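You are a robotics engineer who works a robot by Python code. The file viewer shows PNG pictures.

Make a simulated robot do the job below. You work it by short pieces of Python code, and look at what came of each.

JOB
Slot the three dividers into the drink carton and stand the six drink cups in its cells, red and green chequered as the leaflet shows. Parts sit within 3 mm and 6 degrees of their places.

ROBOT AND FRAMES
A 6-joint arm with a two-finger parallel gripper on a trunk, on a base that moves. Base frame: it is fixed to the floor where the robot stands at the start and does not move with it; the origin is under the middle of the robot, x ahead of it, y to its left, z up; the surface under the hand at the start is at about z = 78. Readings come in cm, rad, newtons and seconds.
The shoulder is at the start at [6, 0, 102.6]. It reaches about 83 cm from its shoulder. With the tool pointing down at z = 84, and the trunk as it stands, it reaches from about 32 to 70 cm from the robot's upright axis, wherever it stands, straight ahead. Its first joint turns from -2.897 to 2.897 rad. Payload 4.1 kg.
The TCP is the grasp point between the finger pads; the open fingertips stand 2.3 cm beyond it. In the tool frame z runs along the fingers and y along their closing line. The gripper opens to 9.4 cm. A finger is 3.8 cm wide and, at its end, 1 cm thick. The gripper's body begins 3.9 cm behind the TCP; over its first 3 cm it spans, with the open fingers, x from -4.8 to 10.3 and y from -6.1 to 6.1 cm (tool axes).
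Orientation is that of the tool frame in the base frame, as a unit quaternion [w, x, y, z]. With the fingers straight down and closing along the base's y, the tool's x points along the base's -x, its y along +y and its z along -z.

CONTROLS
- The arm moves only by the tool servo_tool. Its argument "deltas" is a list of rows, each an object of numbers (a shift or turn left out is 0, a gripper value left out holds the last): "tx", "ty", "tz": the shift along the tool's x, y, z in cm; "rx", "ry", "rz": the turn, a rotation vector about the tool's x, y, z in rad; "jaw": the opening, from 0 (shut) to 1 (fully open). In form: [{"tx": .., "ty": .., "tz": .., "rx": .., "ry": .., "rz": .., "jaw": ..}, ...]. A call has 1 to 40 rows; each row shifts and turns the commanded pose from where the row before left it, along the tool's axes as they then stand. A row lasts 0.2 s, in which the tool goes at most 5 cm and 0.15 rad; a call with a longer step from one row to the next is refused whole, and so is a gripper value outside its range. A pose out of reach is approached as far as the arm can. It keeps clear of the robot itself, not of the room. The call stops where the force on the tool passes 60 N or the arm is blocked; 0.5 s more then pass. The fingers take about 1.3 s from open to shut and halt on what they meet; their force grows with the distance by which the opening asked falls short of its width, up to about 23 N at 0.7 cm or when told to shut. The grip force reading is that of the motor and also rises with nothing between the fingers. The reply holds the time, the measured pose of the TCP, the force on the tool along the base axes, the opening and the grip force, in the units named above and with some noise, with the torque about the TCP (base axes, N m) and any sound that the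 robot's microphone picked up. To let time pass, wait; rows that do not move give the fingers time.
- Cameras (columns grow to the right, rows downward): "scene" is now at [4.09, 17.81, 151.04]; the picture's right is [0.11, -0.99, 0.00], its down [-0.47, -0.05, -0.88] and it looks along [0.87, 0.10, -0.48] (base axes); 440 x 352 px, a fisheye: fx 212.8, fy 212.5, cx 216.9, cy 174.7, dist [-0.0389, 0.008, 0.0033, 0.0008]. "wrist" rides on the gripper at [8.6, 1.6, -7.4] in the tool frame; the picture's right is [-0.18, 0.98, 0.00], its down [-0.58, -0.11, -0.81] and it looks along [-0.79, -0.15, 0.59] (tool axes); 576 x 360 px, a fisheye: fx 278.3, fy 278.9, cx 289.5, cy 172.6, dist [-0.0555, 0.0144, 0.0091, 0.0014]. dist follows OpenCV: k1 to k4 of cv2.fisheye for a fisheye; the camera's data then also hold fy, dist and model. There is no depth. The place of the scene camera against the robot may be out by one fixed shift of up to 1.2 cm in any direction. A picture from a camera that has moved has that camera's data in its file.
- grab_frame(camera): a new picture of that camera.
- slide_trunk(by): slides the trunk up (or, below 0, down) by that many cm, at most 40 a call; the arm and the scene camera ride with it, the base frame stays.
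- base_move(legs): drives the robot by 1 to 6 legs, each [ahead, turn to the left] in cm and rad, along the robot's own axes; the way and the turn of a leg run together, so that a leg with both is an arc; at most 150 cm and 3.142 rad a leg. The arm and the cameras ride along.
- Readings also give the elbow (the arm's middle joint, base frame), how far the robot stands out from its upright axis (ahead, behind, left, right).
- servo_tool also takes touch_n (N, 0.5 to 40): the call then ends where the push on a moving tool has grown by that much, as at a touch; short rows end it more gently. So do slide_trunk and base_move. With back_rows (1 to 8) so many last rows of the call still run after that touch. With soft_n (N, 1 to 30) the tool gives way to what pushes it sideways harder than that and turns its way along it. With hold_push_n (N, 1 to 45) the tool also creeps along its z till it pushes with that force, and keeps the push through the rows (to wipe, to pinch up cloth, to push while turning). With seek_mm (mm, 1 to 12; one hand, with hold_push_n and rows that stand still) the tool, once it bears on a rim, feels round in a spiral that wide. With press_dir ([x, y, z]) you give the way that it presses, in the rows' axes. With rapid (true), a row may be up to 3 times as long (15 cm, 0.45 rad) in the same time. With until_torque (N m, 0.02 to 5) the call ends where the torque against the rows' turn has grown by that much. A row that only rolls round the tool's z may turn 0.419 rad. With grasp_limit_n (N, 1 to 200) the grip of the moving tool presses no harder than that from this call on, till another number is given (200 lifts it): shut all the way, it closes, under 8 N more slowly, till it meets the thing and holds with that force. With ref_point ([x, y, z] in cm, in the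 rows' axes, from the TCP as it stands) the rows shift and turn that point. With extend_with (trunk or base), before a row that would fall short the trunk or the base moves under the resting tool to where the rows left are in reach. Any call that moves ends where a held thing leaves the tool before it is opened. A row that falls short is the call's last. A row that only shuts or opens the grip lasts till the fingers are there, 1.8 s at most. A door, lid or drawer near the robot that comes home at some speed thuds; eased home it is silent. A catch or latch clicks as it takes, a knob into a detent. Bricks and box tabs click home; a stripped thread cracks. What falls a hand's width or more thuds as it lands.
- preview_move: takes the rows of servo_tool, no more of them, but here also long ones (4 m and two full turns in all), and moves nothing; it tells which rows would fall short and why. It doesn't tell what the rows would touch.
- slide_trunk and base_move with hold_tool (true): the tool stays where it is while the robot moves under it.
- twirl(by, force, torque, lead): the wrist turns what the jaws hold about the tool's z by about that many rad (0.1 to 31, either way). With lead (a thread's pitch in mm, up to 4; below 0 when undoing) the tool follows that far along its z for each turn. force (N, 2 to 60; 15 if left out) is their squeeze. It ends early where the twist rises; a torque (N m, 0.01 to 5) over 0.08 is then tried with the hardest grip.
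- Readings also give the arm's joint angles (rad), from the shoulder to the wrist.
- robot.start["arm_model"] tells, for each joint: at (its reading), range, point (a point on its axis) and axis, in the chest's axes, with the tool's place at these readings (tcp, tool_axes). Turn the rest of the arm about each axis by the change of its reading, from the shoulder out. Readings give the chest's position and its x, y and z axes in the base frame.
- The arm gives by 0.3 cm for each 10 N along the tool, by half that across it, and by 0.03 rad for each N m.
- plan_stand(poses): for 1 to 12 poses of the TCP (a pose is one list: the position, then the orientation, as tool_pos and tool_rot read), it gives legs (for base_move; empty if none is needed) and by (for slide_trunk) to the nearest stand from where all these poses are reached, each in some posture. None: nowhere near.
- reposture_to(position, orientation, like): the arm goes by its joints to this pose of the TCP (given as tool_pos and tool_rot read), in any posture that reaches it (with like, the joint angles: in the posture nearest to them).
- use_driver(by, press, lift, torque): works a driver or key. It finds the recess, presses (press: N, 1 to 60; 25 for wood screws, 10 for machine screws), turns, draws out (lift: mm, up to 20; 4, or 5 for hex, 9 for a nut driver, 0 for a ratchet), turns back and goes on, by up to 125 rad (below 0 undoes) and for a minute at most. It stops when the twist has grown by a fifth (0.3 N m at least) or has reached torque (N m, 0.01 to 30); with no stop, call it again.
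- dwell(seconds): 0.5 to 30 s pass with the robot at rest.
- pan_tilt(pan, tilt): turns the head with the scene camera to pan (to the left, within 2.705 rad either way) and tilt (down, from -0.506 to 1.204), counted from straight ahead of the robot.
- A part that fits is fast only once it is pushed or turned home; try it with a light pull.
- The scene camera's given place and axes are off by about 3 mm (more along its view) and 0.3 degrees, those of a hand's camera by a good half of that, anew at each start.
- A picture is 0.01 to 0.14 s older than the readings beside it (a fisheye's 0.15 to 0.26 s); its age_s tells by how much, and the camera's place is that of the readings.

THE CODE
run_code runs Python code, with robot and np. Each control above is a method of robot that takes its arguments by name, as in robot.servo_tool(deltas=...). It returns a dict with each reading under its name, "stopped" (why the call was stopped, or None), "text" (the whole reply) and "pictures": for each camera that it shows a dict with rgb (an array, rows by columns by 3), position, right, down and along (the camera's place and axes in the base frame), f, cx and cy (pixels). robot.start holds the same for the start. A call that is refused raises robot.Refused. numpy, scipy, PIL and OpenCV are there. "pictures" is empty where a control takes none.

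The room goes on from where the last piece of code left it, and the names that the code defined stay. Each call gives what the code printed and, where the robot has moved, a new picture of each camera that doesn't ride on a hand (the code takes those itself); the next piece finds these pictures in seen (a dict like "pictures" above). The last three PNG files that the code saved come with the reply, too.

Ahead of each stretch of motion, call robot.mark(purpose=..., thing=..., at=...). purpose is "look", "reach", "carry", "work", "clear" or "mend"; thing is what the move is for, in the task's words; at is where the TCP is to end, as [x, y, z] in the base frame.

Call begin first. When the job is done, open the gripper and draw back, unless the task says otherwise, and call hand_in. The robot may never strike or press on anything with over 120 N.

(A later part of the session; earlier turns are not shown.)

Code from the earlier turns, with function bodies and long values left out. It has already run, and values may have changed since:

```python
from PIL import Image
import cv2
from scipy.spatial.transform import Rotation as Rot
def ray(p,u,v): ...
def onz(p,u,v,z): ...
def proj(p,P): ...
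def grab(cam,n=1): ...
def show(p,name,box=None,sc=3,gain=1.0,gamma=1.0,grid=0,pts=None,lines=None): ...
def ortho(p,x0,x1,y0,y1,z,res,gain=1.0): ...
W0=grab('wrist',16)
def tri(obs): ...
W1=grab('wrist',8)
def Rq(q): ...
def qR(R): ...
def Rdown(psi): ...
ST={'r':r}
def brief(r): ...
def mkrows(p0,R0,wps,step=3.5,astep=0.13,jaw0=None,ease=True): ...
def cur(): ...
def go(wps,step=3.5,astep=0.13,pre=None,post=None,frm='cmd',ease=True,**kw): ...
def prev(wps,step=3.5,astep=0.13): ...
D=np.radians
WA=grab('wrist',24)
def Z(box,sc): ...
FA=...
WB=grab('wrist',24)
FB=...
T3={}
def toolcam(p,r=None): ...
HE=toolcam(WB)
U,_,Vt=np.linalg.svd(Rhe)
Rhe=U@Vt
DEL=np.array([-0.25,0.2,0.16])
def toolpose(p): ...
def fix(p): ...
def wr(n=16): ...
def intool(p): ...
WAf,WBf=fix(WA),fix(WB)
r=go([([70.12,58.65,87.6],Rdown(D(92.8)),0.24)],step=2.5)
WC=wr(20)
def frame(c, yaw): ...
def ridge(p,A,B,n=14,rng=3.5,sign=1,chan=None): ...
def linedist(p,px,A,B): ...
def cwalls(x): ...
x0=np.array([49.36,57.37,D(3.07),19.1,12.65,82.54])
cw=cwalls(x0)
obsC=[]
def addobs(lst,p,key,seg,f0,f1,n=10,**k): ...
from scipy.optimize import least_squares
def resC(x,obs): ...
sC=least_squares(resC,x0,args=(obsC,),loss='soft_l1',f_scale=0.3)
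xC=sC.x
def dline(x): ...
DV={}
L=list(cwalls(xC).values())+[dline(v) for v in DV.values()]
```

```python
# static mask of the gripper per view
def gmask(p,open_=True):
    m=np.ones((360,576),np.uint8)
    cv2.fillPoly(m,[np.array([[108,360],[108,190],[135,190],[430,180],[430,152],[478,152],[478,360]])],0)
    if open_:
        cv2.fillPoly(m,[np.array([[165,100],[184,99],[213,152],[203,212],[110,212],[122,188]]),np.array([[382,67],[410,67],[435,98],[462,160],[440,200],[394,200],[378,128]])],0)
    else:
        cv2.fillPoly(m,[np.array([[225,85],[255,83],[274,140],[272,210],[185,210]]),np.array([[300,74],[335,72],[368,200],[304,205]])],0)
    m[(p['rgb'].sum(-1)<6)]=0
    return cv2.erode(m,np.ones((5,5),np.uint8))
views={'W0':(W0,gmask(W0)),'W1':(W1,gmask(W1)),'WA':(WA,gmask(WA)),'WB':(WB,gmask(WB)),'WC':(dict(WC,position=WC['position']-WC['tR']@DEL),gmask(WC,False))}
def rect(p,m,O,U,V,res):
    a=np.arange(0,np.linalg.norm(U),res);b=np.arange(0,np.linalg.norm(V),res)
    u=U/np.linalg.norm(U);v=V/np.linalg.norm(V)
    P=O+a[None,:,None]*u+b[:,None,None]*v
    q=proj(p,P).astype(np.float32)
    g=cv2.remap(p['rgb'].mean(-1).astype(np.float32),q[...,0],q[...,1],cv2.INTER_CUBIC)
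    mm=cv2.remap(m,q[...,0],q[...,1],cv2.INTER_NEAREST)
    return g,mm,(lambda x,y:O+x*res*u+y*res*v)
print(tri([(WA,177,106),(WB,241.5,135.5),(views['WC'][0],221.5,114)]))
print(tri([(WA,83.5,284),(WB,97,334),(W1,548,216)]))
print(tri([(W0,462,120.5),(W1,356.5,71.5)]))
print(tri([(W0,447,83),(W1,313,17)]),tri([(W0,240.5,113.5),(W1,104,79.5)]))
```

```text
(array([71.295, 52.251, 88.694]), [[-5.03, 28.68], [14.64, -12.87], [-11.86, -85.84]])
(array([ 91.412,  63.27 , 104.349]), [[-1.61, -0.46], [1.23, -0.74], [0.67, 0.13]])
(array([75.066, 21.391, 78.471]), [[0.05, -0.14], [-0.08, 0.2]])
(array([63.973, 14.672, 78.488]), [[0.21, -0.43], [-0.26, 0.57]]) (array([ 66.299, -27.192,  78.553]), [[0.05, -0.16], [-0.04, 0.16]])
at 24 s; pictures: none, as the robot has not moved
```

```python
BL=tri([(WB,241.5,135.5),(views['WC'][0],221.5,114),(W1,528,80)]); print(BL); BL=BL[0]
BR=np.array([75.066,21.391,78.471]); TL=np.array([91.412,63.27,104.349])
planes={'cookie':(TL,BR-BL,BL-TL,0.06)}
dBL=np.array([63.973,14.672,78.488]); dBR=np.array([66.299,-27.192,78.553]); dV=(TL-BL); 
ang=np.arctan2(*(dBL-dBR)[[0,1]])-np.arctan2(*(BL-BR)[[0,1]]); dV=Rot.from_rotvec([0,0,-ang]).apply(dV)
planes['drink']=(dBL+dV,dBR-dBL,-dV,0.08)
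def hp(g): return cv2.GaussianBlur(g,(0,0),1.2)-cv2.GaussianBlur(g,(0,0),8)
def match_plane(views,pl,half=14,srch=12,thr=0.85):
    R_={k:rect(p,m,*pl) for k,(p,m) in views.items()}
    H={k:hp(v[0]) for k,v in R_.items()}; f=list(R_.values())[0][2]
    tracks=[];done=[]
    for ref in sorted(R_,key=lambda k:-R_[k][1].sum()):
        m=cv2.erode(R_[ref][1],np.ones((2*half+3,2*half+3),np.uint8)); b=half+srch+1; m[:b]=0;m[-b:]=0;m[:,:b]=0;m[:,-b:]=0
        for x,y in done: cv2.circle(m,(x,y),12,0,-1)
        if m.sum()<10: continue
        cs=cv2.goodFeaturesToTrack(H[ref],80,0.05,14,mask=m,blockSize=11)
        if cs is None: continue
        for x,y in cs.reshape(-1,2).astype(int):
            T=H[ref][y-half:y+half+1,x-half:x+half+1]; tr={ref:proj(views[ref][0],f(x,y))}
            for k in R_:
                if k==ref or R_[k][1][y-half-3:y+half+4,x-half-3:x+half+4].min()==0: continue
                c=cv2.matchTemplate(H[k][y-half-srch:y+half+srch+1,x-half-srch:x+half+srch+1],T,cv2.TM_CCOEFF_NORMED)
                j,i=np.unravel_index(c.argmax(),c.shape)
                if c.max()<thr or not(0<i<2*srch and 0<j<2*srch): continue
                gx=np.array([c[j,i+1]-c[j,i-1],c[j+1,i]-c[j-1,i]])/2
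                Hh=np.array([[c[j,i+1]-2*c[j,i]+c[j,i-1],(c[j+1,i+1]-c[j+1,i-1]-c[j-1,i+1]+c[j-1,i-1])/4],[0,c[j+1,i]-2*c[j,i]+c[j-1,i]]]);Hh[1,0]=Hh[0,1]
                d=-np.linalg.solve(Hh,gx)
                if np.abs(d).max()>1.2: continue
                tr[k]=proj(views[k][0],f(x+i-srch+d[0],y+j-srch+d[1]))
            if len(tr)>1: tracks.append((f(x,y),tr)); done.append((int(x),int(y)))
    return tracks
TR=[]
for n,pl in planes.items():
    t=match_plane(views,pl); TR+=t; 
    import collections; print(n,len(t),collections.Counter(tuple(sorted(x[1])) for x in t))
POSE={k:toolpose(p) for k,(p,m) in views.items()}
def camx(k,x):
    P,R=POSE[k]; q=dict(views[k][0]); Rc=R@Rot.from_rotvec(x[:3]).as_matrix()@Rhe
    q['position']=P+R@(HE['position']+x[3:6]); q['right'],q['down'],q['along']=Rc.T
    if len(x)>6: q['f']=q['f']*(1+x[6]); q['fy']=q['fy']*(1+x[6]); q['cx']=q['cx']+x[7]; q['cy']=q['cy']+x[8]
    return q
def resBA(x,TR,prior=True):
    C={k:camx(k,x) for k in POSE}; out=[]
    for P0,tr in TR:
        ds={k:ray(C[k],*px) for k,px in tr.items()}
        A=np.zeros((3,3));b=np.zeros(3)
        for k,d in ds.items():
            M=(np.eye(3)-np.outer(d,d))/np.sum((P0-C[k]['position'])**2); A+=M;b+=M@C[k]['position']
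        P=np.linalg.solve(A,b)
        for k,px in tr.items(): out+=list(proj(C[k],P)-px)
    if prior: out+=list(x[:3]/0.004*0.2)+list((x[3:6]-DEL)/0.15*0.2)
    return np.array(out)
x=np.r_[0,0,0,DEL]; e=resBA(x,TR); print('before',np.sqrt(np.mean(e**2)),np.median(abs(e)))
s=least_squares(resBA,x,args=(TR,),loss='soft_l1',f_scale=0.2,x_scale=[.01]*3+[1]*3); print(s.x[:3]*1000,s.x[3:],np.sqrt(np.mean(s.fun**2)),np.median(abs(s.fun)))
print('sd',np.sqrt(np.diag(np.linalg.inv(s.jac.T@s.jac)))*0.2*np.array([1000]*3+[1]*3))
xBA=s.x
```

```text
(array([77.053, 65.011, 76.9  ]), [[1.05, 0.27], [0.73, 1.07], [-0.82, 0.39]])
code23:13: RuntimeWarning: overflow encountered in scalar negative
  for ref in sorted(R_,key=lambda k:-R_[k][1].sum()):
cookie 103 Counter({('W0', 'W1', 'WA'): 25, ('W0', 'W1'): 21, ('W0', 'W1', 'WA', 'WB'): 17, ('W1', 'WA', 'WB'): 9, ('W1', 'WA'): 8, ('W0', 'W1', 'WC'): 7, ('W0', 'WA'): 6, ('W0', 'W1', 'WA', 'WC'): 5, ('W1', 'WA', 'WC'): 2, ('W0', 'W1', 'WA', 'WB', 'WC'): 1, ('W0', 'W1', 'WB'): 1, ('W0', 'W1', 'WB', 'WC'): 1})
drink 11 Counter({('W0', 'W1'): 11})
before 0.66140318639935 0.4617001464532535
[-0.565  6.964 -6.663] [-0.285  0.724  0.206] 0.4455786827597262 0.18419290738825111
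sd [0.239 0.416 0.388 0.017 0.025 0.16 ]
at 24 s; pictures: none, as the robot has not moved
```

```python
def pts3(x,TR):
    C={k:camx(k,x) for k in POSE}
    return np.array([tri([(C[k],*px) for k,px in tr.items()])[0] for P0,tr in TR])
x=np.r_[0,0,0,0,0,0.]
TRc=[t for t in TR if t[0][1]>20 and len(t[1])>2]
P3=pts3(x,TRc); c=P3.mean(0); n=np.linalg.svd(P3-c)[2][2]; print('plane',c,n,np.std((P3-c)@n))
U=np.cross(n,[0,0,1]);U/=np.linalg.norm(U); U*=-np.sign(U[1]); V=np.cross(n,U); V*=-np.sign(V[2])
O=TL-n*((TL-c)@n)-U*1.5-V*1.5
planes['cookie']=(O,U*45,V*33,0.06)
TR=match_plane(views,planes['cookie'],srch=10)+match_plane(views,planes['drink'],srch=20)
print(len(TR),collections.Counter(tuple(sorted(x[1])) for x in TR))
def sub(TR,keys): 
    o=[(P,{k:v for k,v in tr.items() if k in keys}) for P,tr in TR]; return [t for t in o if len(t[1])>1]
for keys in (['W0','W1','WA','WB','WC'],['W1','WA','WB','WC'],['WA','WB','WC'],['W0','W1'],['W0','WA','WB','WC']):
    T=sub(TR,keys); x=np.r_[0,0,0,DEL]; e=resBA(x,T)
    s=least_squares(resBA,x,args=(T,),loss='soft_l1',f_scale=0.15,x_scale=[.01]*3+[1]*3); print(keys,len(T),'before %.2f'%np.median(abs(e)),s.x[:3]*1000,s.x[3:],'%.2f %.2f'%(np.sqrt(np.mean(s.fun**2)),np.median(abs(s.fun))))
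ims=[rect(p,m,*planes['cookie']) for k,(p,m) in views.items()]
Image.fromarray(np.clip(np.vstack([np.hstack([ims[1][0],ims[2][0]]),np.hstack([ims[3][0],ims[4][0]])])*1.4,0,255).astype(np.uint8)).save('a.png')
```

```text
plane [83.714 51.653 91.122] [-0.867  0.011  0.498] 0.2090467790992812
127 Counter({('W0', 'W1'): 32, ('W0', 'W1', 'WA'): 28, ('W0', 'W1', 'WA', 'WB'): 19, ('W1', 'WA', 'WB'): 15, ('W0', 'WA'): 9, ('W0', 'W1', 'WA', 'WC'): 8, ('W1', 'WA'): 7, ('W0', 'W1', 'WC'): 5, ('W0', 'W1', 'WB'): 2, ('W1', 'WB'): 1, ('W0', 'W1', 'WB', 'WC'): 1})
['W0', 'W1', 'WA', 'WB', 'WC'] 127 before 0.46 [-0.724  6.832 -6.593] [-0.28   0.711  0.202] 0.49 0.19
['W1', 'WA', 'WB', 'WC'] 86 before 0.45 [-0.827 -0.107 16.798] [0.282 0.332 0.184] 0.38 0.12
['WA', 'WB', 'WC'] 43 before 0.39 [18.178 27.836  3.968] [-0.25   0.176  0.175] 0.33 0.10
['W0', 'W1'] 95 before 0.35 [ 13.245 -14.948  -8.546] [-0.247  0.195  0.16 ] 0.07 0.03
['W0', 'WA', 'WB', 'WC'] 87 before 0.33 [-1.705  3.292 13.054] [ 0.409 -0.201  0.183] 0.36 0.13
at 24 s; pictures: a.png
```

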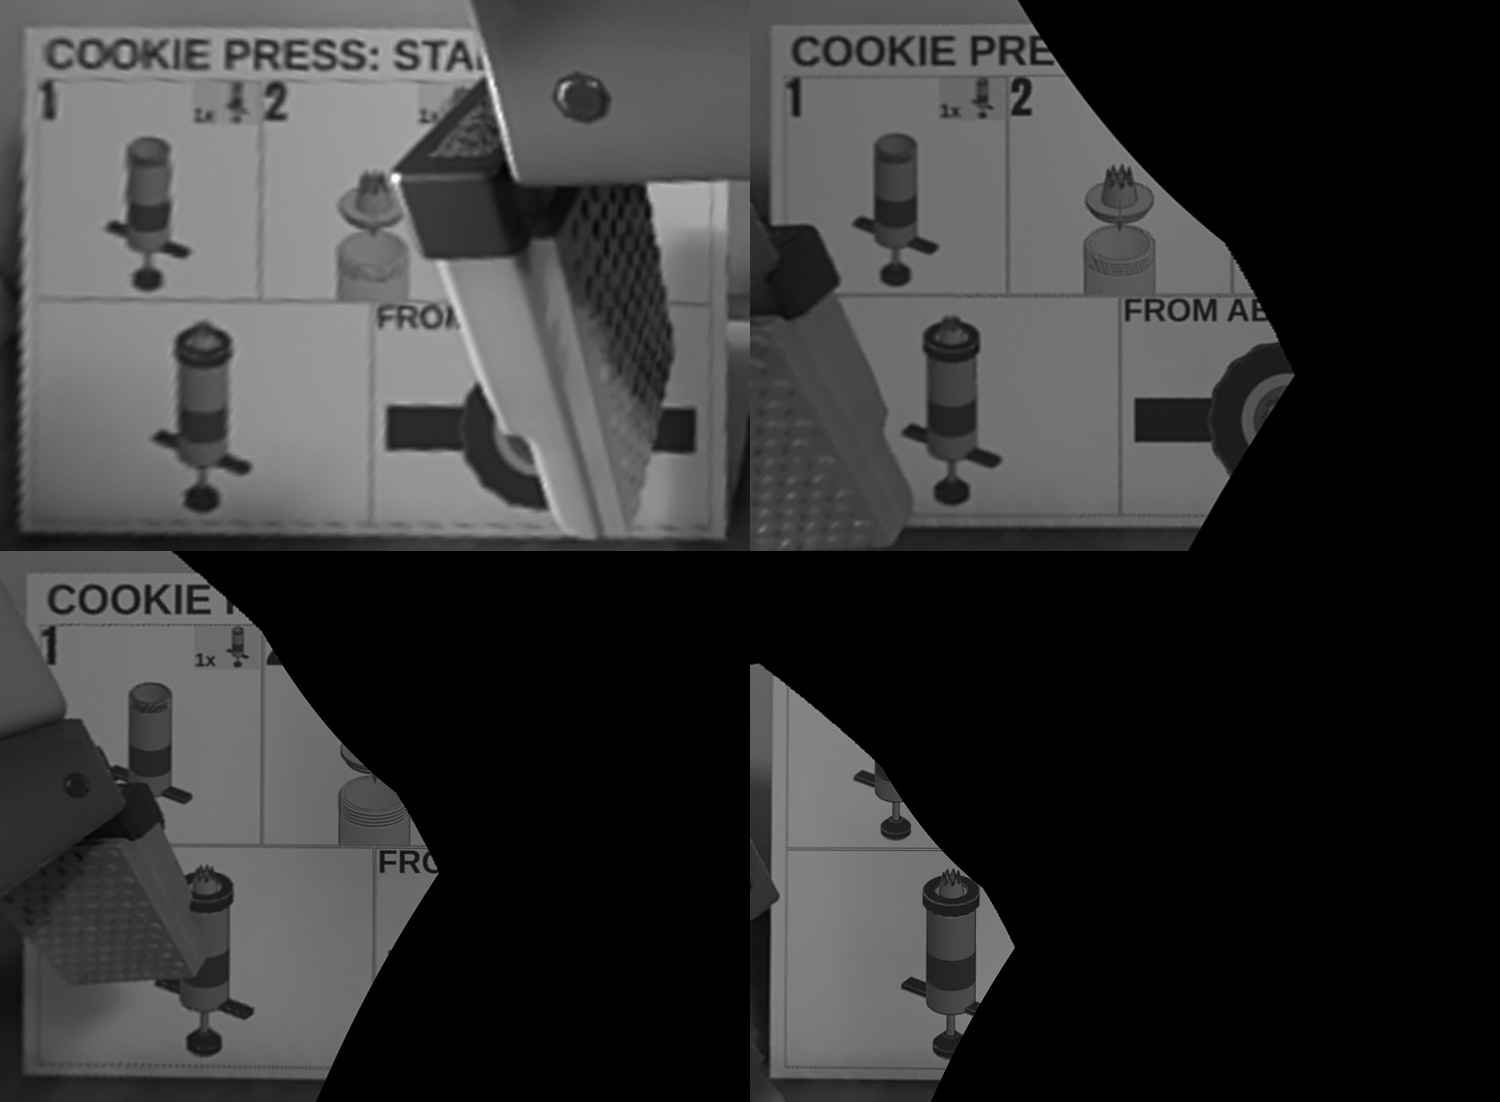

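```python
r=robot.dwell(seconds=0.5); ST['r']=r; brief(r); print(r['tool_rot'])
pC=views['WC'][0]; t=toolcam(pC,r); print(t['position'],t['right'],t['down'],t['along'])
p=grab('wrist',1); print(p['position'],pC['position'],p['along'],pC['along'])
POSEcam=dict(POSE)
RD={'W0':(np.array(robot.start['tool_pos']),Rq(robot.start['tool_rot'])),'W1':(np.array([56.52,12.31,112.02]),Rq([0.0,-0.022,1.0,0.0])),'WA':(np.array([56.94,42.81,100.97]),Rot.from_rotvec([-0.003,0,0]).as_matrix()@Rdown(D(92.43))),'WB':(np.array([68.45,48.46,95.02]),Rq([0.001,0.724,-0.69,0.001])),'WC':(np.array(r['tool_pos']),Rq(r['tool_rot']))}
for k in RD: print(k,POSEcam[k][0]-RD[k][0],Rot.from_matrix(POSEcam[k][1]@RD[k][1].T).as_rotvec()*1000)
POSE=RD
for keys in (['W0','W1','WA','WB','WC'],['WA','WB','WC'],['W0','W1'],['W0','WB','WC']):
    T=sub(TR,keys); x=np.r_[0,0,0,DEL]; e=resBA(x,T)
    s=least_squares(resBA,x,args=(T,),loss='soft_l1',f_scale=0.15,x_scale=[.01]*3+[1]*3); print(keys,len(T),'before %.2f'%np.median(abs(e)),s.x[:3]*1000,s.x[3:],'%.2f %.2f'%(np.sqrt(np.mean(s.fun**2)),np.median(abs(s.fun))))
POSE=POSEcam
```

```text
t 24.6 pos [70.07, 58.6, 87.71] psi 92.84 z [ 0.    -0.006 -1.   ] F [0.4, -0.7, 0.6] T [-0.01, 0.02, -0.01] gap 2.3 0.1 stop None
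   q [-0.579, 1.014, 0.0, 0.983, -0.003, 1.147, -0.993] elbow [43.9, 40.09, 115.81] chest [14.92, 22.94, 102.75]
[0.002, 0.724, -0.689, 0.002]
[ 8.706  1.552 -7.411] [-0.183  0.983 -0.001] [-0.58  -0.109 -0.807] [-0.794 -0.148  0.59 ]
[68.89 49.87 95.16] [68.95 49.87 95.17] [ 0.11   0.797 -0.594] [ 0.108  0.796 -0.595]
W0 [ 0.191 -0.07   0.067] [-2.231 -4.188 -0.279]
W1 [-0.049 -0.083  0.043] [-3.591  0.707 -0.054]
WA [0.038 0.192 0.113] [ 0.013 -3.679 -0.167]
WB [0. 0. 0.] [-0. -0. -0.]
WC [ 0.038  0.036 -0.065] [ 2.039 -1.885  0.447]
['W0', 'W1', 'WA', 'WB', 'WC'] 127 before 0.28 [ 5.42  -8.158  2.877] [0.129 0.114 0.159] 0.30 0.07
['WA', 'WB', 'WC'] 43 before 0.29 [ 37.105  28.155 -10.071] [-0.248  0.185  0.169] 0.33 0.10
['W0', 'W1'] 95 before 0.08 [0.152 0.424 2.583] [-0.252  0.203  0.16 ] 0.04 0.02
['W0', 'WB', 'WC'] 35 before 0.06 [ -3.479  -2.99  -12.798] [-0.878 -0.696  0.159] 0.15 0.01
at 25 s; pictures: scene
```

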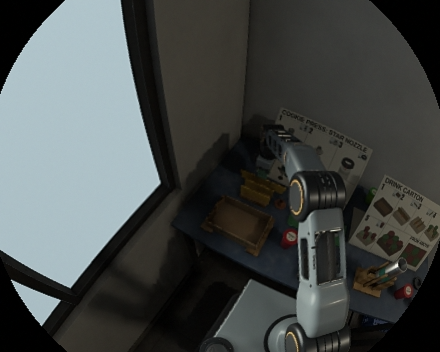

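```python
pC=grab('wrist',20); views['WC']=(pC,gmask(pC,False))
POSE=dict(RD)
for k in views: views[k]=(camx(k,np.r_[0,0,0,DEL]),views[k][1])
TRc=[t for t in TR if t[0][1]>20 and len(t[1])>2 and 'WC' not in t[1]]
P3=pts3(np.r_[0,0,0,DEL],TRc); c=P3.mean(0); n=np.linalg.svd(P3-c)[2][2]; print('plane',c,n,np.std((P3-c)@n))
U=np.cross(n,[0,0,1]);U/=np.linalg.norm(U); U*=-np.sign(U[1]); V=np.cross(n,U); V*=-np.sign(V[2])
O=TL-n*((TL-c)@n)-U*1.5-V*1.5; planes['cookie']=(O,U*45,V*33,0.06)
TR1=match_plane(views,planes['cookie'],srch=10,thr=0.8); TR2=match_plane(views,planes['drink'],srch=20)
print(len(TR1),len(TR2),collections.Counter(tuple(sorted(x[1])) for x in TR1))
KEYS=list(POSE)
SD={k:np.r_[[0.0007]*3,[0.03]*3] for k in KEYS}; SD['WA']=np.r_[[0.003]*3,[0.12]*3]; SD['WB']=np.r_[[0.0012]*3,[0.05]*3]; SD['W1']=SD['WB']
def camy(k,y):
    i=KEYS.index(k); d=y[6+6*i:12+6*i]; P,R=RD[k]; P=P+d[3:]; R=Rot.from_rotvec(d[:3]).as_matrix()@R
    q=dict(views[k][0]); Rc=R@Rot.from_rotvec(y[:3]).as_matrix()@Rhe
    q['position']=P+R@(HE['position']+y[3:6]); q['right'],q['down'],q['along']=Rc.T; return q
def raycam(p,px):
    q=dict(p,right=np.array([1.,0,0]),down=np.array([0,1.,0]),along=np.array([0,0,1.])); return ray(q,*px)
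MAN=[(T3[k],{'WA':np.array(FA[k]),'WB':np.array(FB[k])}) for k in FB]
ALL=[(P,tr,0.15,1) for P,tr in TR1]+[(P,tr,0.15,2) for P,tr in TR2]+[(P,tr,0.35,0) for P,tr in MAN]
oi=np.array([i for i,t in enumerate(ALL) for k in t[1]]); ok=np.array([KEYS.index(k) for t in ALL for k in t[1]]); od=np.array([raycam(views[k][0],px) for t in ALL for k,px in t[1].items()]); osd=np.array([t[2] for t in ALL for k in t[1]]); P0s=np.array([t[0] for t in ALL]); grp=np.array([t[3] for t in ALL])
def resY(y,ret=False):
    C=[camy(k,y) for k in KEYS]; Rs=np.array([np.stack([c['right'],c['down'],c['along']],1) for c in C]); Ps=np.array([c['position'] for c in C])
    d=np.einsum('nij,nj->ni',Rs[ok],od); o=Ps[ok]; dist=np.linalg.norm(P0s[oi]-o,axis=1)
    M=(np.eye(3)-d[:,:,None]*d[:,None,:])/dist[:,None,None]**2
    A=np.zeros((len(ALL),3,3));b=np.zeros((len(ALL),3)); np.add.at(A,oi,M); np.add.at(b,oi,np.einsum('nij,nj->ni',M,o))
    for g,pp in((1,y[-6:-3]),(2,y[-3:])):
        nn=np.array([1,pp[0],pp[1]]); w=(0.15/278/0.02)**2; c0=P0s[grp==g].mean(0)
        A[grp==g]+=w*np.outer(nn,nn); b[grp==g]+=w*nn*(nn@c0+pp[2])
    P=np.linalg.solve(A,b[...,None])[...,0]
    v=P[oi]-o; v/=np.linalg.norm(v,axis=1)[:,None]; e=(v-d)*278/osd[:,None]
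    if ret: return P,e*osd[:,None]
    pl=[(P[grp==g]-P0s[grp==g].mean(0))@np.array([1,pp[0],pp[1]])/0.02-pp[2]/0.02 for g,pp in((1,y[-6:-3]),(2,y[-3:]))]
    e=np.r_[e.ravel(),pl[0],pl[1]]; e=np.sign(e)*np.sqrt(2*(np.sqrt(1+e**2)-1))*0.6
    return np.r_[e,y[:3]/0.003,(y[3:6]-DEL)/np.array([0.12,0.04,0.12]),np.concatenate([y[6+6*i:12+6*i]/SD[k] for i,k in enumerate(KEYS)])]
y0=np.r_[0,0,0,DEL,np.zeros(30),0,-0.57,0,0.05,-0.57,0]
s=least_squares(resY,y0,x_scale='jac'); y=s.x; sd=np.sqrt(np.diag(np.linalg.inv(s.jac.T@s.jac)))
print('HE',y[:3]*1000,y[3:6],'sd',sd[:3]*1000,sd[3:6])
for i,k in enumerate(KEYS): print(k,y[6+6*i:9+6*i]*1000,y[9+6*i:12+6*i])
P,e=resY(y,True); print('median px',np.median(np.linalg.norm(e,axis=1)),np.sqrt(np.mean(e**2)*3))
for k,Pk in zip(FB,P[grp==0]): print(k,Pk)
```

```text
plane [85.715 52.374 94.177] [-0.855  0.009  0.519] 0.1962431709825675
117 12 Counter({('W0', 'W1', 'WA'): 33, ('W0', 'W1', 'WA', 'WB'): 26, ('W0', 'W1'): 17, ('W1', 'WA', 'WB'): 12, ('W0', 'WA'): 9, ('W0', 'W1', 'WA', 'WC'): 6, ('W0', 'W1', 'WC'): 4, ('W1', 'WA'): 4, ('W0', 'W1', 'WB'): 3, ('WB', 'WC'): 1, ('W0', 'W1', 'WB', 'WC'): 1, ('W1', 'WB'): 1})
HE [ 1.164 -2.981 -1.837] [-0.171  0.187  0.16 ] sd [0.863 0.97  1.71 ] [0.071 0.037 0.12 ]
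W0 [-0.276 -0.491 -0.21 ] [ 0.008  0.007 -0.002]
W1 [0.014 1.185 0.607] [-0.039 -0.026 -0.001]
WA [ 4.676 -1.576 -4.152] [-0.045 -0.076  0.137]
WB [-0.793  1.202  0.926] [-0.03  -0.011 -0.044]
WC [ 0.098 -0.1    0.054] [0.02  0.011 0.01 ]
median px 0.0616607666388202 0.17931958802215825
LTR [70.597 48.266 83.087]
LTL [69.522 68.646 83.057]
M_TR [66.563 52.063 83.102]
M_TL [65.92  64.222 83.168]
F_TR [62.785 51.801 83.099]
F_TL [62.145 64.117 83.101]
LtabR [70.729 48.454 80.738]
LbotR [70.551 49.133 78.635]
MbotR [66.571 52.132 78.695]
FbotR [62.767 51.947 78.624]
rackFR [61.009 52.449 77.859]
rackFRt [60.859 52.712 79.217]
rackFLt [60.36  63.293 79.795]
s1 [70.293 54.747 82.988]
s2 [69.903 61.048 83.14 ]
cBR [56.265 47.983 82.378]
cFR [43.199 47.267 82.447]
nR1 [50.042 47.869 82.233]
nR2 [49.248 47.733 82.456]
at 25 s; pictures: none, as the robot has not moved
```

```python
HEp=HE['position']+y[3:6]; HER=Rot.from_rotvec(y[:3]).as_matrix()@Rhe
WAf,WBf,WCf=[camy(k,y) for k in('WA','WB','WC')]; W0f,W1f=camy('W0',y),camy('W1',y)
def atpose(p,P,R):
    q=dict(p); q['position']=P+R@HEp; q['right'],q['down'],q['along']=(R@HER).T; q['tp']=P;q['tR']=R; return q
def wr(n=16,wait=0.6):
    if wait: ST['r']=robot.dwell(seconds=wait)
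    P,R=cur(); return atpose(grab('wrist',n),P,R)
def intool(p): return atpose(p,np.zeros(3),np.eye(3))
x0=np.array([49.25,57.5,D(3.07),19.15,12.8,82.4]); cw=cwalls(x0); obsC=[]
for p,spec in ((WAf,[('R',.05,.42),('R',.58,.95),('B',.05,.95),('F',.03,.2),('L',.58,.95)]),(WBf,[('R',.05,.42),('R',.58,.95),('F',.05,.95),('B',.05,.4),('L',.05,.35)]),(WCf,[('B',.5,.95),('L',.05,.42),('L',.58,.95),('F',.7,.95)])):
    for k,a,b in spec: addobs(obsC,p,k,cw[k],a,b)
    print()
sC=least_squares(resC,x0,args=(obsC,),loss='soft_l1',f_scale=0.3); xC=sC.x
print(xC,np.degrees(xC[2]),np.std(sC.fun))
for p,n in((WAf,'A'),(WBf,'B'),(WCf,'C')):
    for k in 'RLFB':
        e=[f for (pp,kk,_),f in zip(obsC,sC.fun) if pp is p and kk==k]
        if e: print(n,k,np.round(e,1))
for name,x0d,specs in (('long',[70.06,58.46,D(3),20.4,83.1],[(WAf,.03,.28),(WAf,.37,.6),(WBf,.03,.28),(WBf,.37,.6),(WCf,.37,.6)]),('mid',[66.24,58.14,D(3),12.25,83.1],[(WAf,.05,.95),(WBf,.05,.95),(WCf,.25,.95)]),('front',[62.465,57.96,D(3),12.25,83.1],[(WAf,.05,.95),(WBf,.05,.95),(WCf,.25,.95)])):
    ob=[]
    for p,a,b in specs: addobs(ob,p,name,dline(x0d),a,b,rng=4.5)
    f=lambda y:np.array([linedist(p,px,*dline([y[0],x0d[1],y[1],x0d[3],y[2]])) for p,k,px in ob])
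    s=least_squares(f,[x0d[0],x0d[2],x0d[4]],loss='soft_l1',f_scale=0.3); print('\n',name,s.x[0],np.degrees(s.x[1]),s.x[2],np.std(s.fun)); DV[name]=[s.x[0],x0d[1],s.x[1],x0d[3],s.x[2]]
L=list(cwalls(xC).values())+[dline(v) for v in DV.values()]
show(WCf,'a.png',(250,0,380,195),sc=7,gain=2,grid=10)
show(WCf,'b.png',(420,60,576,180),sc=9,gain=2.5,grid=10,lines=L)
```

```text
R 10 2.15 | R 10 2.25 | B 10 2.45 | F 10 2.15 | L 8 1.85 | 
R 10 2.65 | R 10 3.1 | F 7 1.6 | B 10 2.75 | L 9 1.7 | 
B 10 2.3 | L 7 2.9 | L 8 3.25 | F 3 2.4 | 
[49.281 57.281  0.058 19.244 12.786 82.623] 3.341138738784158 0.6892052977128401
A R [-0.   0.   0.1  0.2 -0.   0.1  0.2  0.3  0.3  0.   0.1  0.4  0.4  0.4  0.6  0.4  0.3  0.2  0.3  0.2]
A L [0.7 0.9 0.7 0.7 1.  0.8 0.7 0.8]
A F [-0.2 -0.1 -0.1  0.1 -0.1 -0.1 -0.  -0.1  0.1 -0.3]
A B [-0.6 -0.4 -0.3  0.3 -0.  -0.1 -0.1 -0.2 -0.1  0.4]
B R [-0.4 -0.4 -0.4 -0.4 -0.4 -0.4 -0.4 -0.4 -0.3 -0.3 -0.2 -0.1 -0.1 -0.1 -0.2 -0.   0.  -0.1 -0.   0.1]
B L [ 0.1 -1.6  0.2  0.2  0.5  0.6  0.4  0.6  0.8]
B F [0.5 0.4 0.4 0.5 0.4 0.6 0.6]
B B [0.1 0.2 0.4 0.3 0.4 0.5 0.5 0.3 0.3 0.4]
C L [-1.2 -1.8 -1.9 -1.3 -0.8 -2.2 -1.8 -1.   0.1 -2.9 -1.9 -1.   0.2  0.2  0. ]
C F [-2.3 -1.4 -1.4]
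C B [ 0.   0.  -0.5 -0.3 -0.5 -0.2 -0.3 -0.2 -0.2 -0. ]
long 10 2.15 | long 10 2.1 | long 10 3.85 | long 10 3.1 | long 10 5.4 | 
 long 70.03238022884497 3.1022177547255727 83.05581695011907 0.20155784576455726
mid 10 2.15 | mid 10 3.15 | mid 10 5.05 | 
 mid 66.23440122677869 3.200406455986229 83.09864907208774 0.3556448441921205
front 10 2.45 | front 10 3.3 | front 10 4.5 | 
 front 62.43414572656563 3.1397365038645093 83.12931752067861 0.36797434928311196
at 25 s; pictures: a.png, b.png
```

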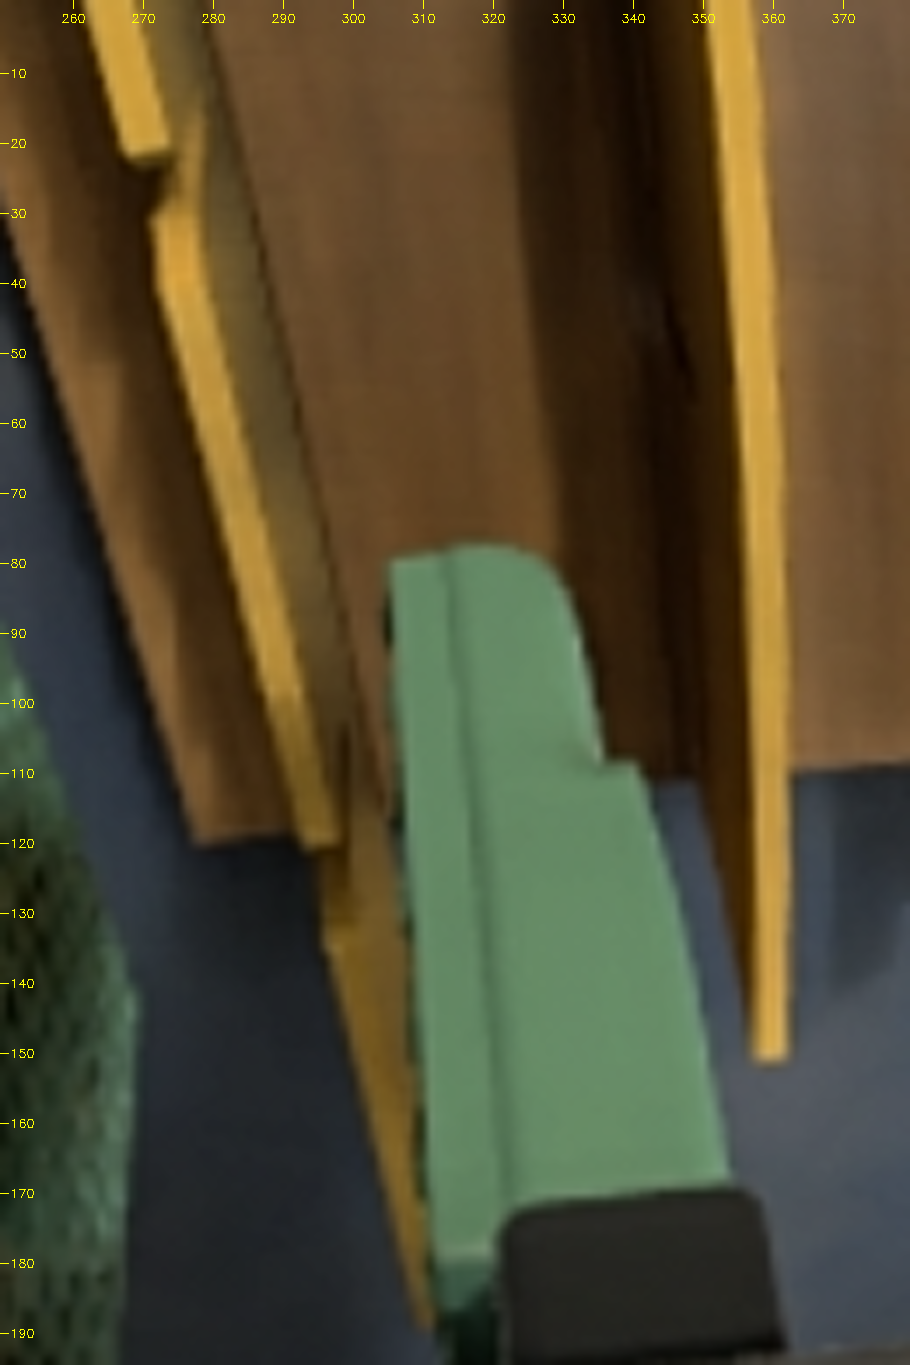

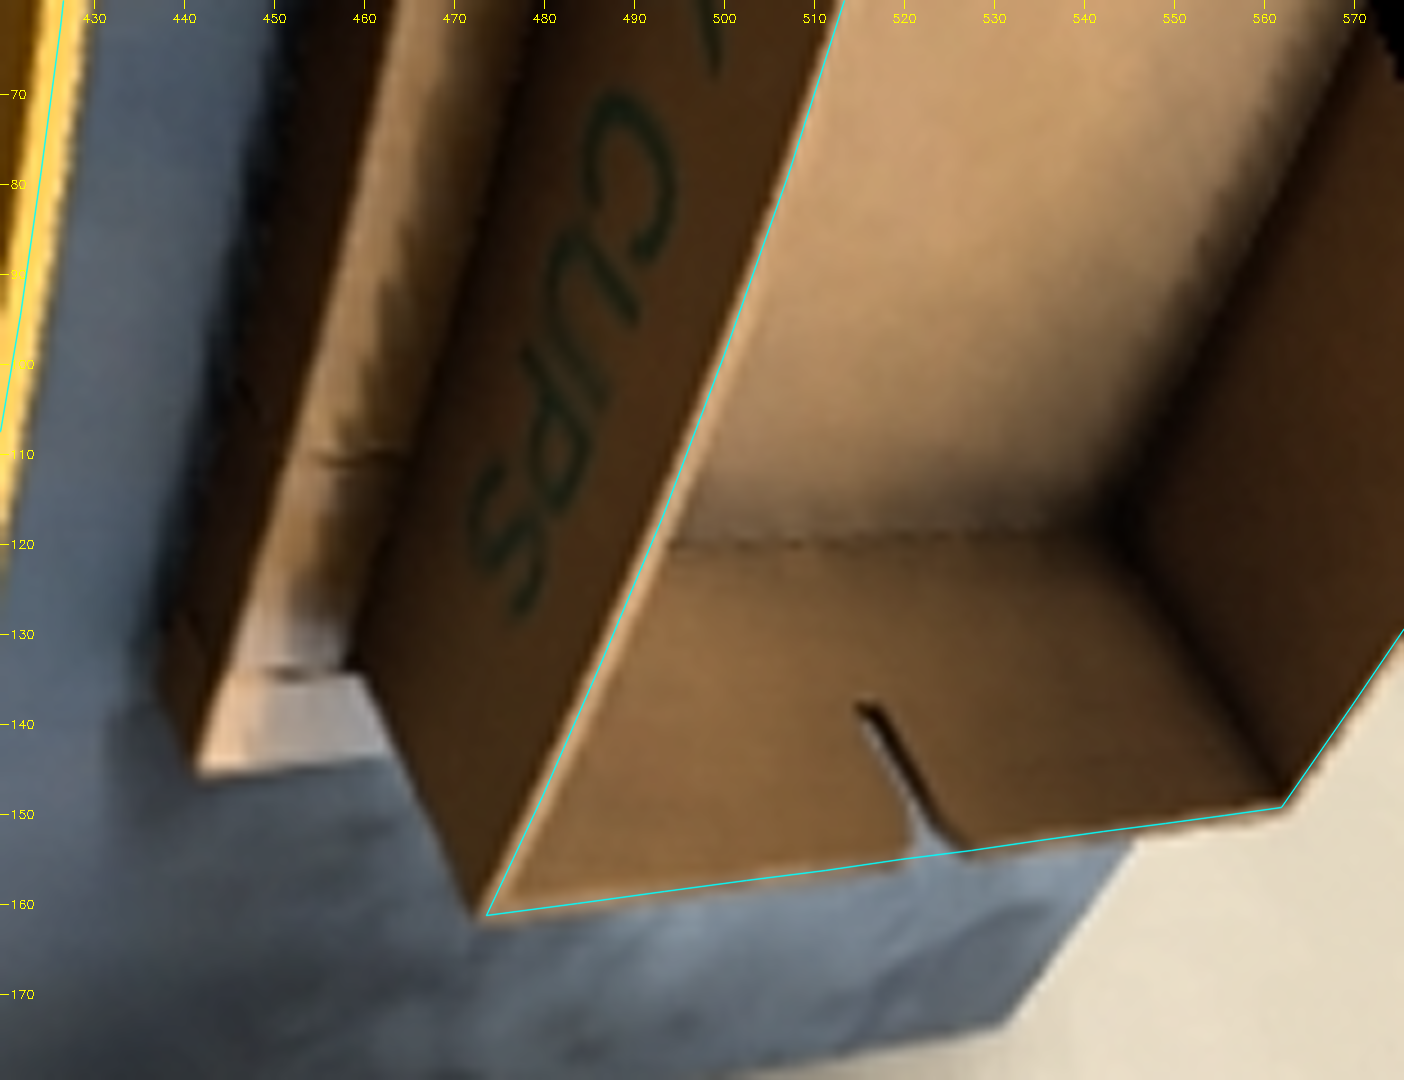

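```python
sl=np.array([onz(WCf,u,v,83.08) for u,v in((270.6,21.7),(275.3,37),(295.5,120.8),(298,134))]); print(sl,sl.mean(0))
print('mid far end',onz(WCf,359.6,151.2,83.1))
print('notch L',onz(WCf,520.3,156.2,82.6),onz(WCf,527.7,155.1,82.6), 'corner BL out',onz(WCf,471.7,162.3,82.6),'FL out',onz(WCf,562.7,150,82.6))
cL=np.array([70.035,58.46,83.05])
robot.mark(purpose='reach',thing='long divider',at=list(cL))
r=go([(cL,Rdown(D(93.1)),0.16)],step=2.0)
WD=wr(10)
brief(ST['r'])
show(WD,'a.png',(200,0,400,200),sc=6,gain=2,grid=10,lines=[dline(DV['long'])])
```

```text
[[70.228 54.727 83.08 ]
 [70.149 55.569 83.08 ]
 [69.874 61.137 83.08 ]
 [69.852 62.264 83.08 ]] [70.026 58.424 83.08 ]
mid far end [65.892 64.36  83.1  ]
notch L [49.018 67.145 82.6  ] [47.926 67.07  82.6  ] corner BL out [55.222 67.428 82.6  ] FL out [41.986 66.696 82.6  ]
t 25.8 pos [70.02, 58.45, 83.08] psi 93.24 z [ 0.003 -0.003 -1.   ] F [-0.6, 0.1, 0.6] T [-0.02, 0.0, 0.01] gap 1.48 0.1 stop None
   q [-0.579, 1.08, 0.0, 1.0, -0.005, 1.063, -1.002] elbow [44.69, 40.23, 114.04] chest [14.92, 22.94, 102.75]
t 26.4 pos [70.02, 58.43, 83.08] psi 93.24 z [ 0.002 -0.004 -1.   ] F [0.5, -0.6, -0.5] T [-0.01, 0.0, 0.0] gap 1.48 0.1 stop None
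   q [-0.579, 1.08, 0.0, 1.0, -0.005, 1.063, -1.002] elbow [44.69, 40.23, 114.04] chest [14.92, 22.94, 102.75]
at 26 s; pictures: scene, a.png
```

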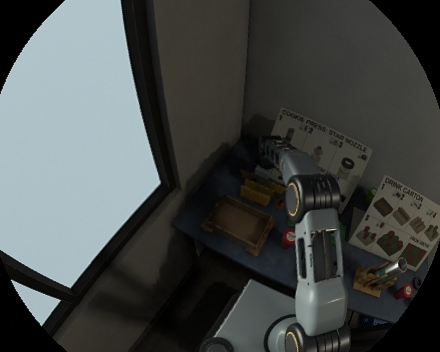

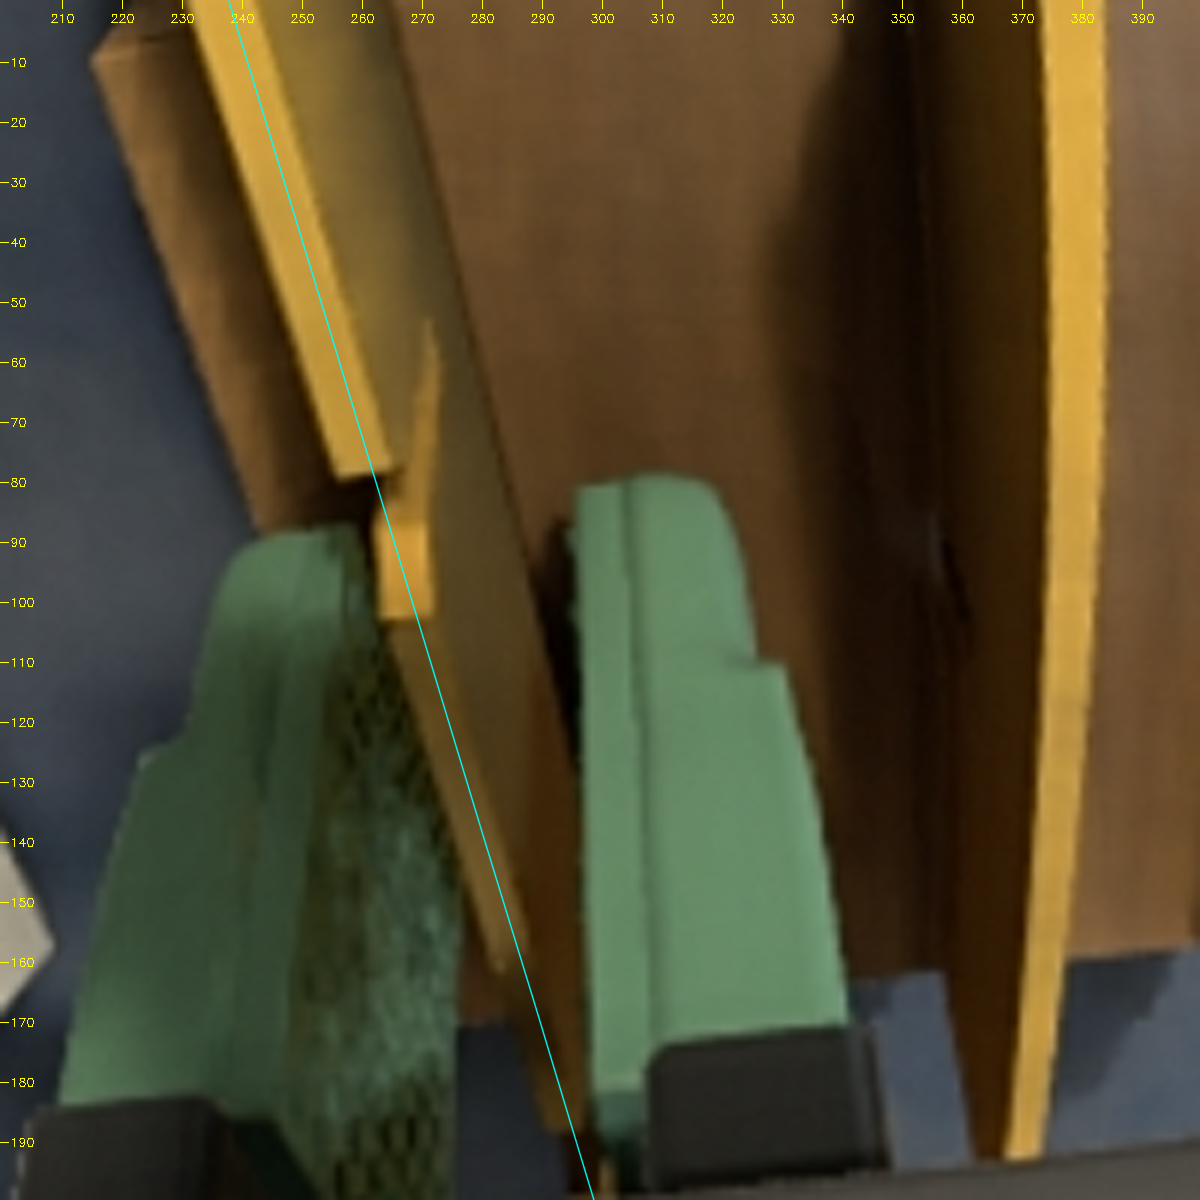

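```python
print(np.array([onz(WD,u,v,83.08) for u,v in((260.2,78.7),(267.5,102.7),(293.7,188))]))
r=robot.servo_tool(deltas=[dict(jaw=0)]); ST['r']=r; brief(r)
pg,Rg=cur()
robot.mark(purpose='carry',thing='long divider',at=[49.27,57.3,82.6])
r=go([(cL+[0,0,1.5],None)],step=0.8,ease=False)
if not r['stopped']:
    r=go([(cL+[0,0,5.0],None),(cL+[-1.5,-0.1,6.3],None),([52,57.45,89.3],None),([49.27,57.3,88.2],Rdown(D(93.1)))],step=3)
    WE=wr(20); brief(ST['r'])
    show(WE,'a.png',sc=2.7,gain=1.6,grid=20,lines=list(cwalls(xC).values()))
```

```text
[[70.282 54.661 83.08 ]
 [70.23  55.687 83.08 ]
 [69.949 61.018 83.08 ]]
t 27.1 pos [70.02, 58.45, 83.07] psi 93.24 z [ 0.    -0.006 -1.   ] F [-0.8, 0.0, -0.4] T [0.02, 0.01, 0.0] gap 0.21 23.2 stop None
   q [-0.579, 1.08, 0.0, 1.0, -0.005, 1.063, -1.002] elbow [44.69, 40.23, 114.04] chest [14.92, 22.94, 102.75]
t 27.9 pos [69.92, 58.48, 84.71] psi 93.24 z [ 0.003 -0.003 -1.   ] F [-1.0, 0.5, 0.2] T [0.05, -0.02, 0.0] gap 0.21 23.1 stop None
   q [-0.579, 1.052, 0.0, 1.002, -0.005, 1.087, -1.002] elbow [44.49, 40.09, 115.04] chest [14.91, 22.94, 102.75]
t 30.3 pos [49.11, 57.34, 88.13] psi 93.24 z [ 0.003 -0.003 -1.   ] F [0.3, 0.2, -0.7] T [0.02, 0.04, 0.02] gap 0.21 23.3 stop None
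   q [-0.836, 0.515, 0.0, 1.871, -0.005, 0.757, -0.744] elbow [32.51, 37.58, 127.95] chest [14.91, 22.94, 102.75]
t 30.9 pos [49.16, 57.36, 88.14] psi 93.24 z [ 0.    -0.006 -1.   ] F [0.6, -0.5, -1.1] T [0.01, 0.01, -0.01] gap 0.21 22.6 stop None
   q [-0.836, 0.517, 0.0, 1.869, -0.005, 0.759, -0.745] elbow [32.67, 37.47, 127.79] chest [14.92, 22.94, 102.75]
at 31 s; pictures: scene, a.png
```

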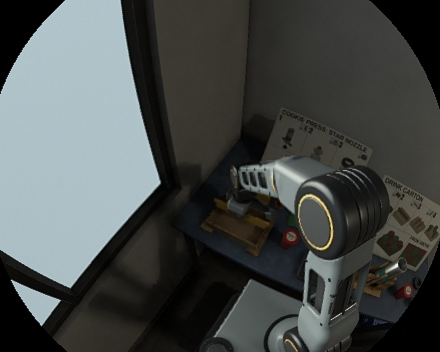

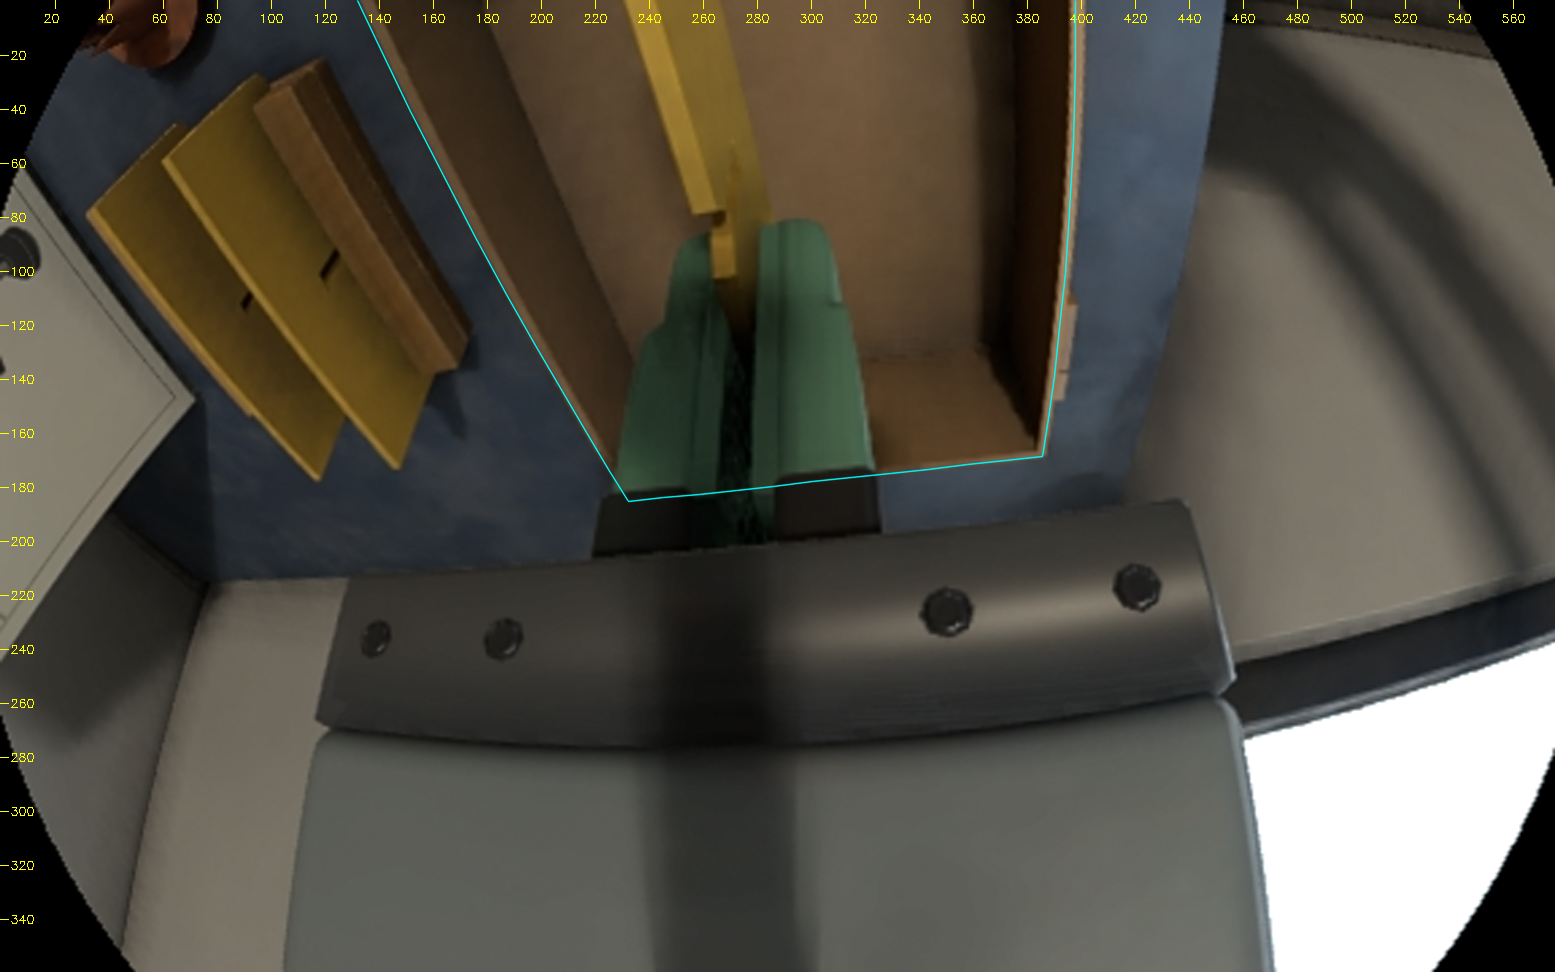

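```python
def edge(p,A,B,n=10,rng=1.6,mode='c'):
    im=p['rgb'].astype(np.float32); out=[]
    for f in np.linspace(0,1,n):
        P=A+f*(B-A); q=proj(p,P); t=proj(p,P+0.01*(B-A))-q; t/=np.linalg.norm(t); nn=np.array([-t[1],t[0]])
        if not(4<q[0]<571 and 3<q[1]<355): continue
        s=np.arange(-rng-1,rng+1.01,0.1)
        pts=q[None,None]+s[:,None,None]*nn+np.arange(-3,3.1,1)[None,:,None]*t
        pr=cv2.remap(im,pts[...,0].astype(np.float32),pts[...,1].astype(np.float32),cv2.INTER_CUBIC).mean(1)
        from scipy.ndimage import gaussian_filter1d as gf
        d=gf(pr,3,axis=0,order=1)
        if mode=='c': d=np.linalg.norm(d,axis=1)
        elif mode=='rb': d=np.abs(d[:,0]-d[:,2])
        m=np.abs(s)<=rng; i=np.argmax(np.where(m,d,-1))
        if abs(s[i])>rng-0.15 or d[i]<0.25: continue
        out.append(q+nn*s[i])
    return out
def cedge(x,key):
    F=frame(x[:2],x[2]); side,kind=key; t=x[6]
    o={'o':t/2,'i':-t/2,'f':-t/2}[kind]; z=x[7] if kind=='f' else x[5]
    l,w=x[3]/2+o,x[4]/2+o
    return dict(R=(F(-l,-w,z),F(-l,w,z)),L=(F(l,-w,z),F(l,w,z)),F=(F(-l,-w,z),F(l,-w,z)),B=(F(-l,w,z),F(l,w,z)))[side]
specs=[('A',WAf,[('Ri',.05,.42),('Ri',.58,.95),('Ro',.05,.42),('Ro',.58,.95),('Bo',.05,.95),('Bi',.05,.95),('Fi',.03,.2),('Fo',.03,.2),('Lo',.58,.95)]),
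 ('B',WBf,[('Ri',.05,.42),('Ri',.58,.95),('Ro',.05,.42),('Ro',.58,.95),('Fi',.05,.95),('Bo',.05,.4),('Lo',.05,.35)]),
 ('C',WCf,[('Bo',.5,.95),('Lo',.05,.42),('Lo',.58,.95),('Fo',.7,.95)]),
 ('E',WE,[('Bo',.35,.9),('Fi',.35,.95),('Fo',.35,.7),('Lo',.05,.35),('Ff',.4,.85),('Bf',.4,.85)])]
xE=np.r_[xC,0.27,78.3]
def fitcarton(xE,specs,verbose=True):
    for it in range(3):
        ob=[]
        for nme,p,sp in specs:
            for k,a,b in sp:
                A,B=cedge(xE,k); ob+=[(nme,p,k,px) for px in edge(p,A+a*(B-A),A+b*(B-A),rng=(1.3 if nme in'AB' else 2.2) if k[1]!='f' else 3)]
        s=least_squares(lambda x:np.array([linedist(p,px,*cedge(x,k)) for _,p,k,px in ob]),xE,loss='soft_l1',f_scale=0.3); xE=s.x
    print(xE,np.degrees(xE[2]),np.std(s.fun))
    if verbose:
        for nme,p,sp in specs:
            for k in dict.fromkeys(q[0] for q in sp):
                e=[f for (nn,_,kk,_),f in zip(ob,s.fun) if nn==nme and kk==k]; print(nme,k,np.round(e,1))
    return xE
xE=fitcarton(xE,specs)
TE=intool(WE)
print('in tool: slot1',onz(TE,260.2,78.5,0.0),onz(TE,268,102.3,0.0))
show(WE,'a.png',(120,0,410,195),sc=5,gain=2.2,grid=10,lines=[cedge(xE,k) for k in('Lo','Bo','Fo','Lf','Ff','Bf')])
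show(WE,'b.png',(220,0,300,130),sc=8,gain=2.2,grid=10)
```

```text
[49.231 57.347  0.056 19.258 12.784 82.502  0.282 78.003] 3.1966879798798478 0.40859989456407064
A Ri [-0.  -0.   0.1  0.1  0.2  0.2  0.2  0.1  0.2  0.2  0.1  0.4  0.3  0.2  0.3  0.4  0.3  0.2  0.1  0.1]
A Ro [0.2 0.1 0.1 0.1 0.2 0.2 0.2 0.2 0.2 0.2 0.2 0.4 0.2 0.2]
A Bo [0.4 0.2 0.3 0.6 0.5 0.3 0.4 0.3 0.4 0.4]
A Bi [-0.1  0.3  0.4  0.3  0.2  0.3 -0.   0.2  0.2  0.3]
A Fi [-0.  -0.  -0.   0.1  0.1 -0.  -0.  -0.   0.1 -0. ]
A Fo [-0.4 -0.2 -0.1 -0.  -0.  -0.  -0.  -0.  -0.  -0. ]
A Lo [ 0.2  0.2  0.2  0.3  0.1  0.   0.1 -0.2 -0.2 -0.1]
B Ri [-0.4 -0.4 -0.3 -0.3 -0.3 -0.3 -0.3 -0.3 -0.2 -0.2 -0.2 -0.1 -0.1 -0.1 -0.  -0.   0.1  0.1 -0.  -0.1]
B Ro [-0.2 -0.3 -0.3 -0.3 -0.3 -0.3 -0.2 -0.2 -0.2 -0.2 -0.1 -0.1 -0.1 -0.1 -0.  -0.1 -0.1 -0.  -0.  -0. ]
B Fi [0.  0.1 0.  0.1 0.1 0.2 0.2 0.2 0.2 0.2]
B Bo [0.3 0.2 0.3 0.3 0.3 0.3 0.4 0.3 0.4 0.3]
B Lo []
C Bo [-1.5 -1.4 -1.4 -1.3 -1.2 -1.2 -1.1 -1.  -1.  -1. ]
C Lo [ 0.5 -0.8 -0.8 -0.8 -0.8 -0.9  0.6  0.7 -0.9 -0.6 -0.9  0.8  1.2 -0.6 -0.6 -0.7  1.  -0.6 -0.7 -0.8]
C Fo [-0.6 -0.6 -0.6]
E Bo [-0.6 -0.4 -0.5 -0.2 -0.3 -0.2 -0.3 -0.1 -0.   0.1]
E Fi [-0.2 -0.1 -0.  -0.   0.1 -0.   0.4  0.4  0.5  0.5]
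E Fo [-0.3 -0.1 -0.2 -0.1 -0.  -0.  -0.   0.1  0.1  0.4]
E Lo [0.1 0.2 0.4 0.1 0.3 0.4 0.5]
E Ff [-0.2 -0.2 -0.1 -0.1 -0.1 -0.   0.2  0.6 -0.3]
E Bf [-0.2 -0.2 -0.2  0.1 -0.1  0.   0.2 -0.1  0.   0.2]
in tool: slot1 [ 3.796 -0.043  0.   ] [ 2.774 -0.031  0.   ]
at 31 s; pictures: a.png, b.png
```

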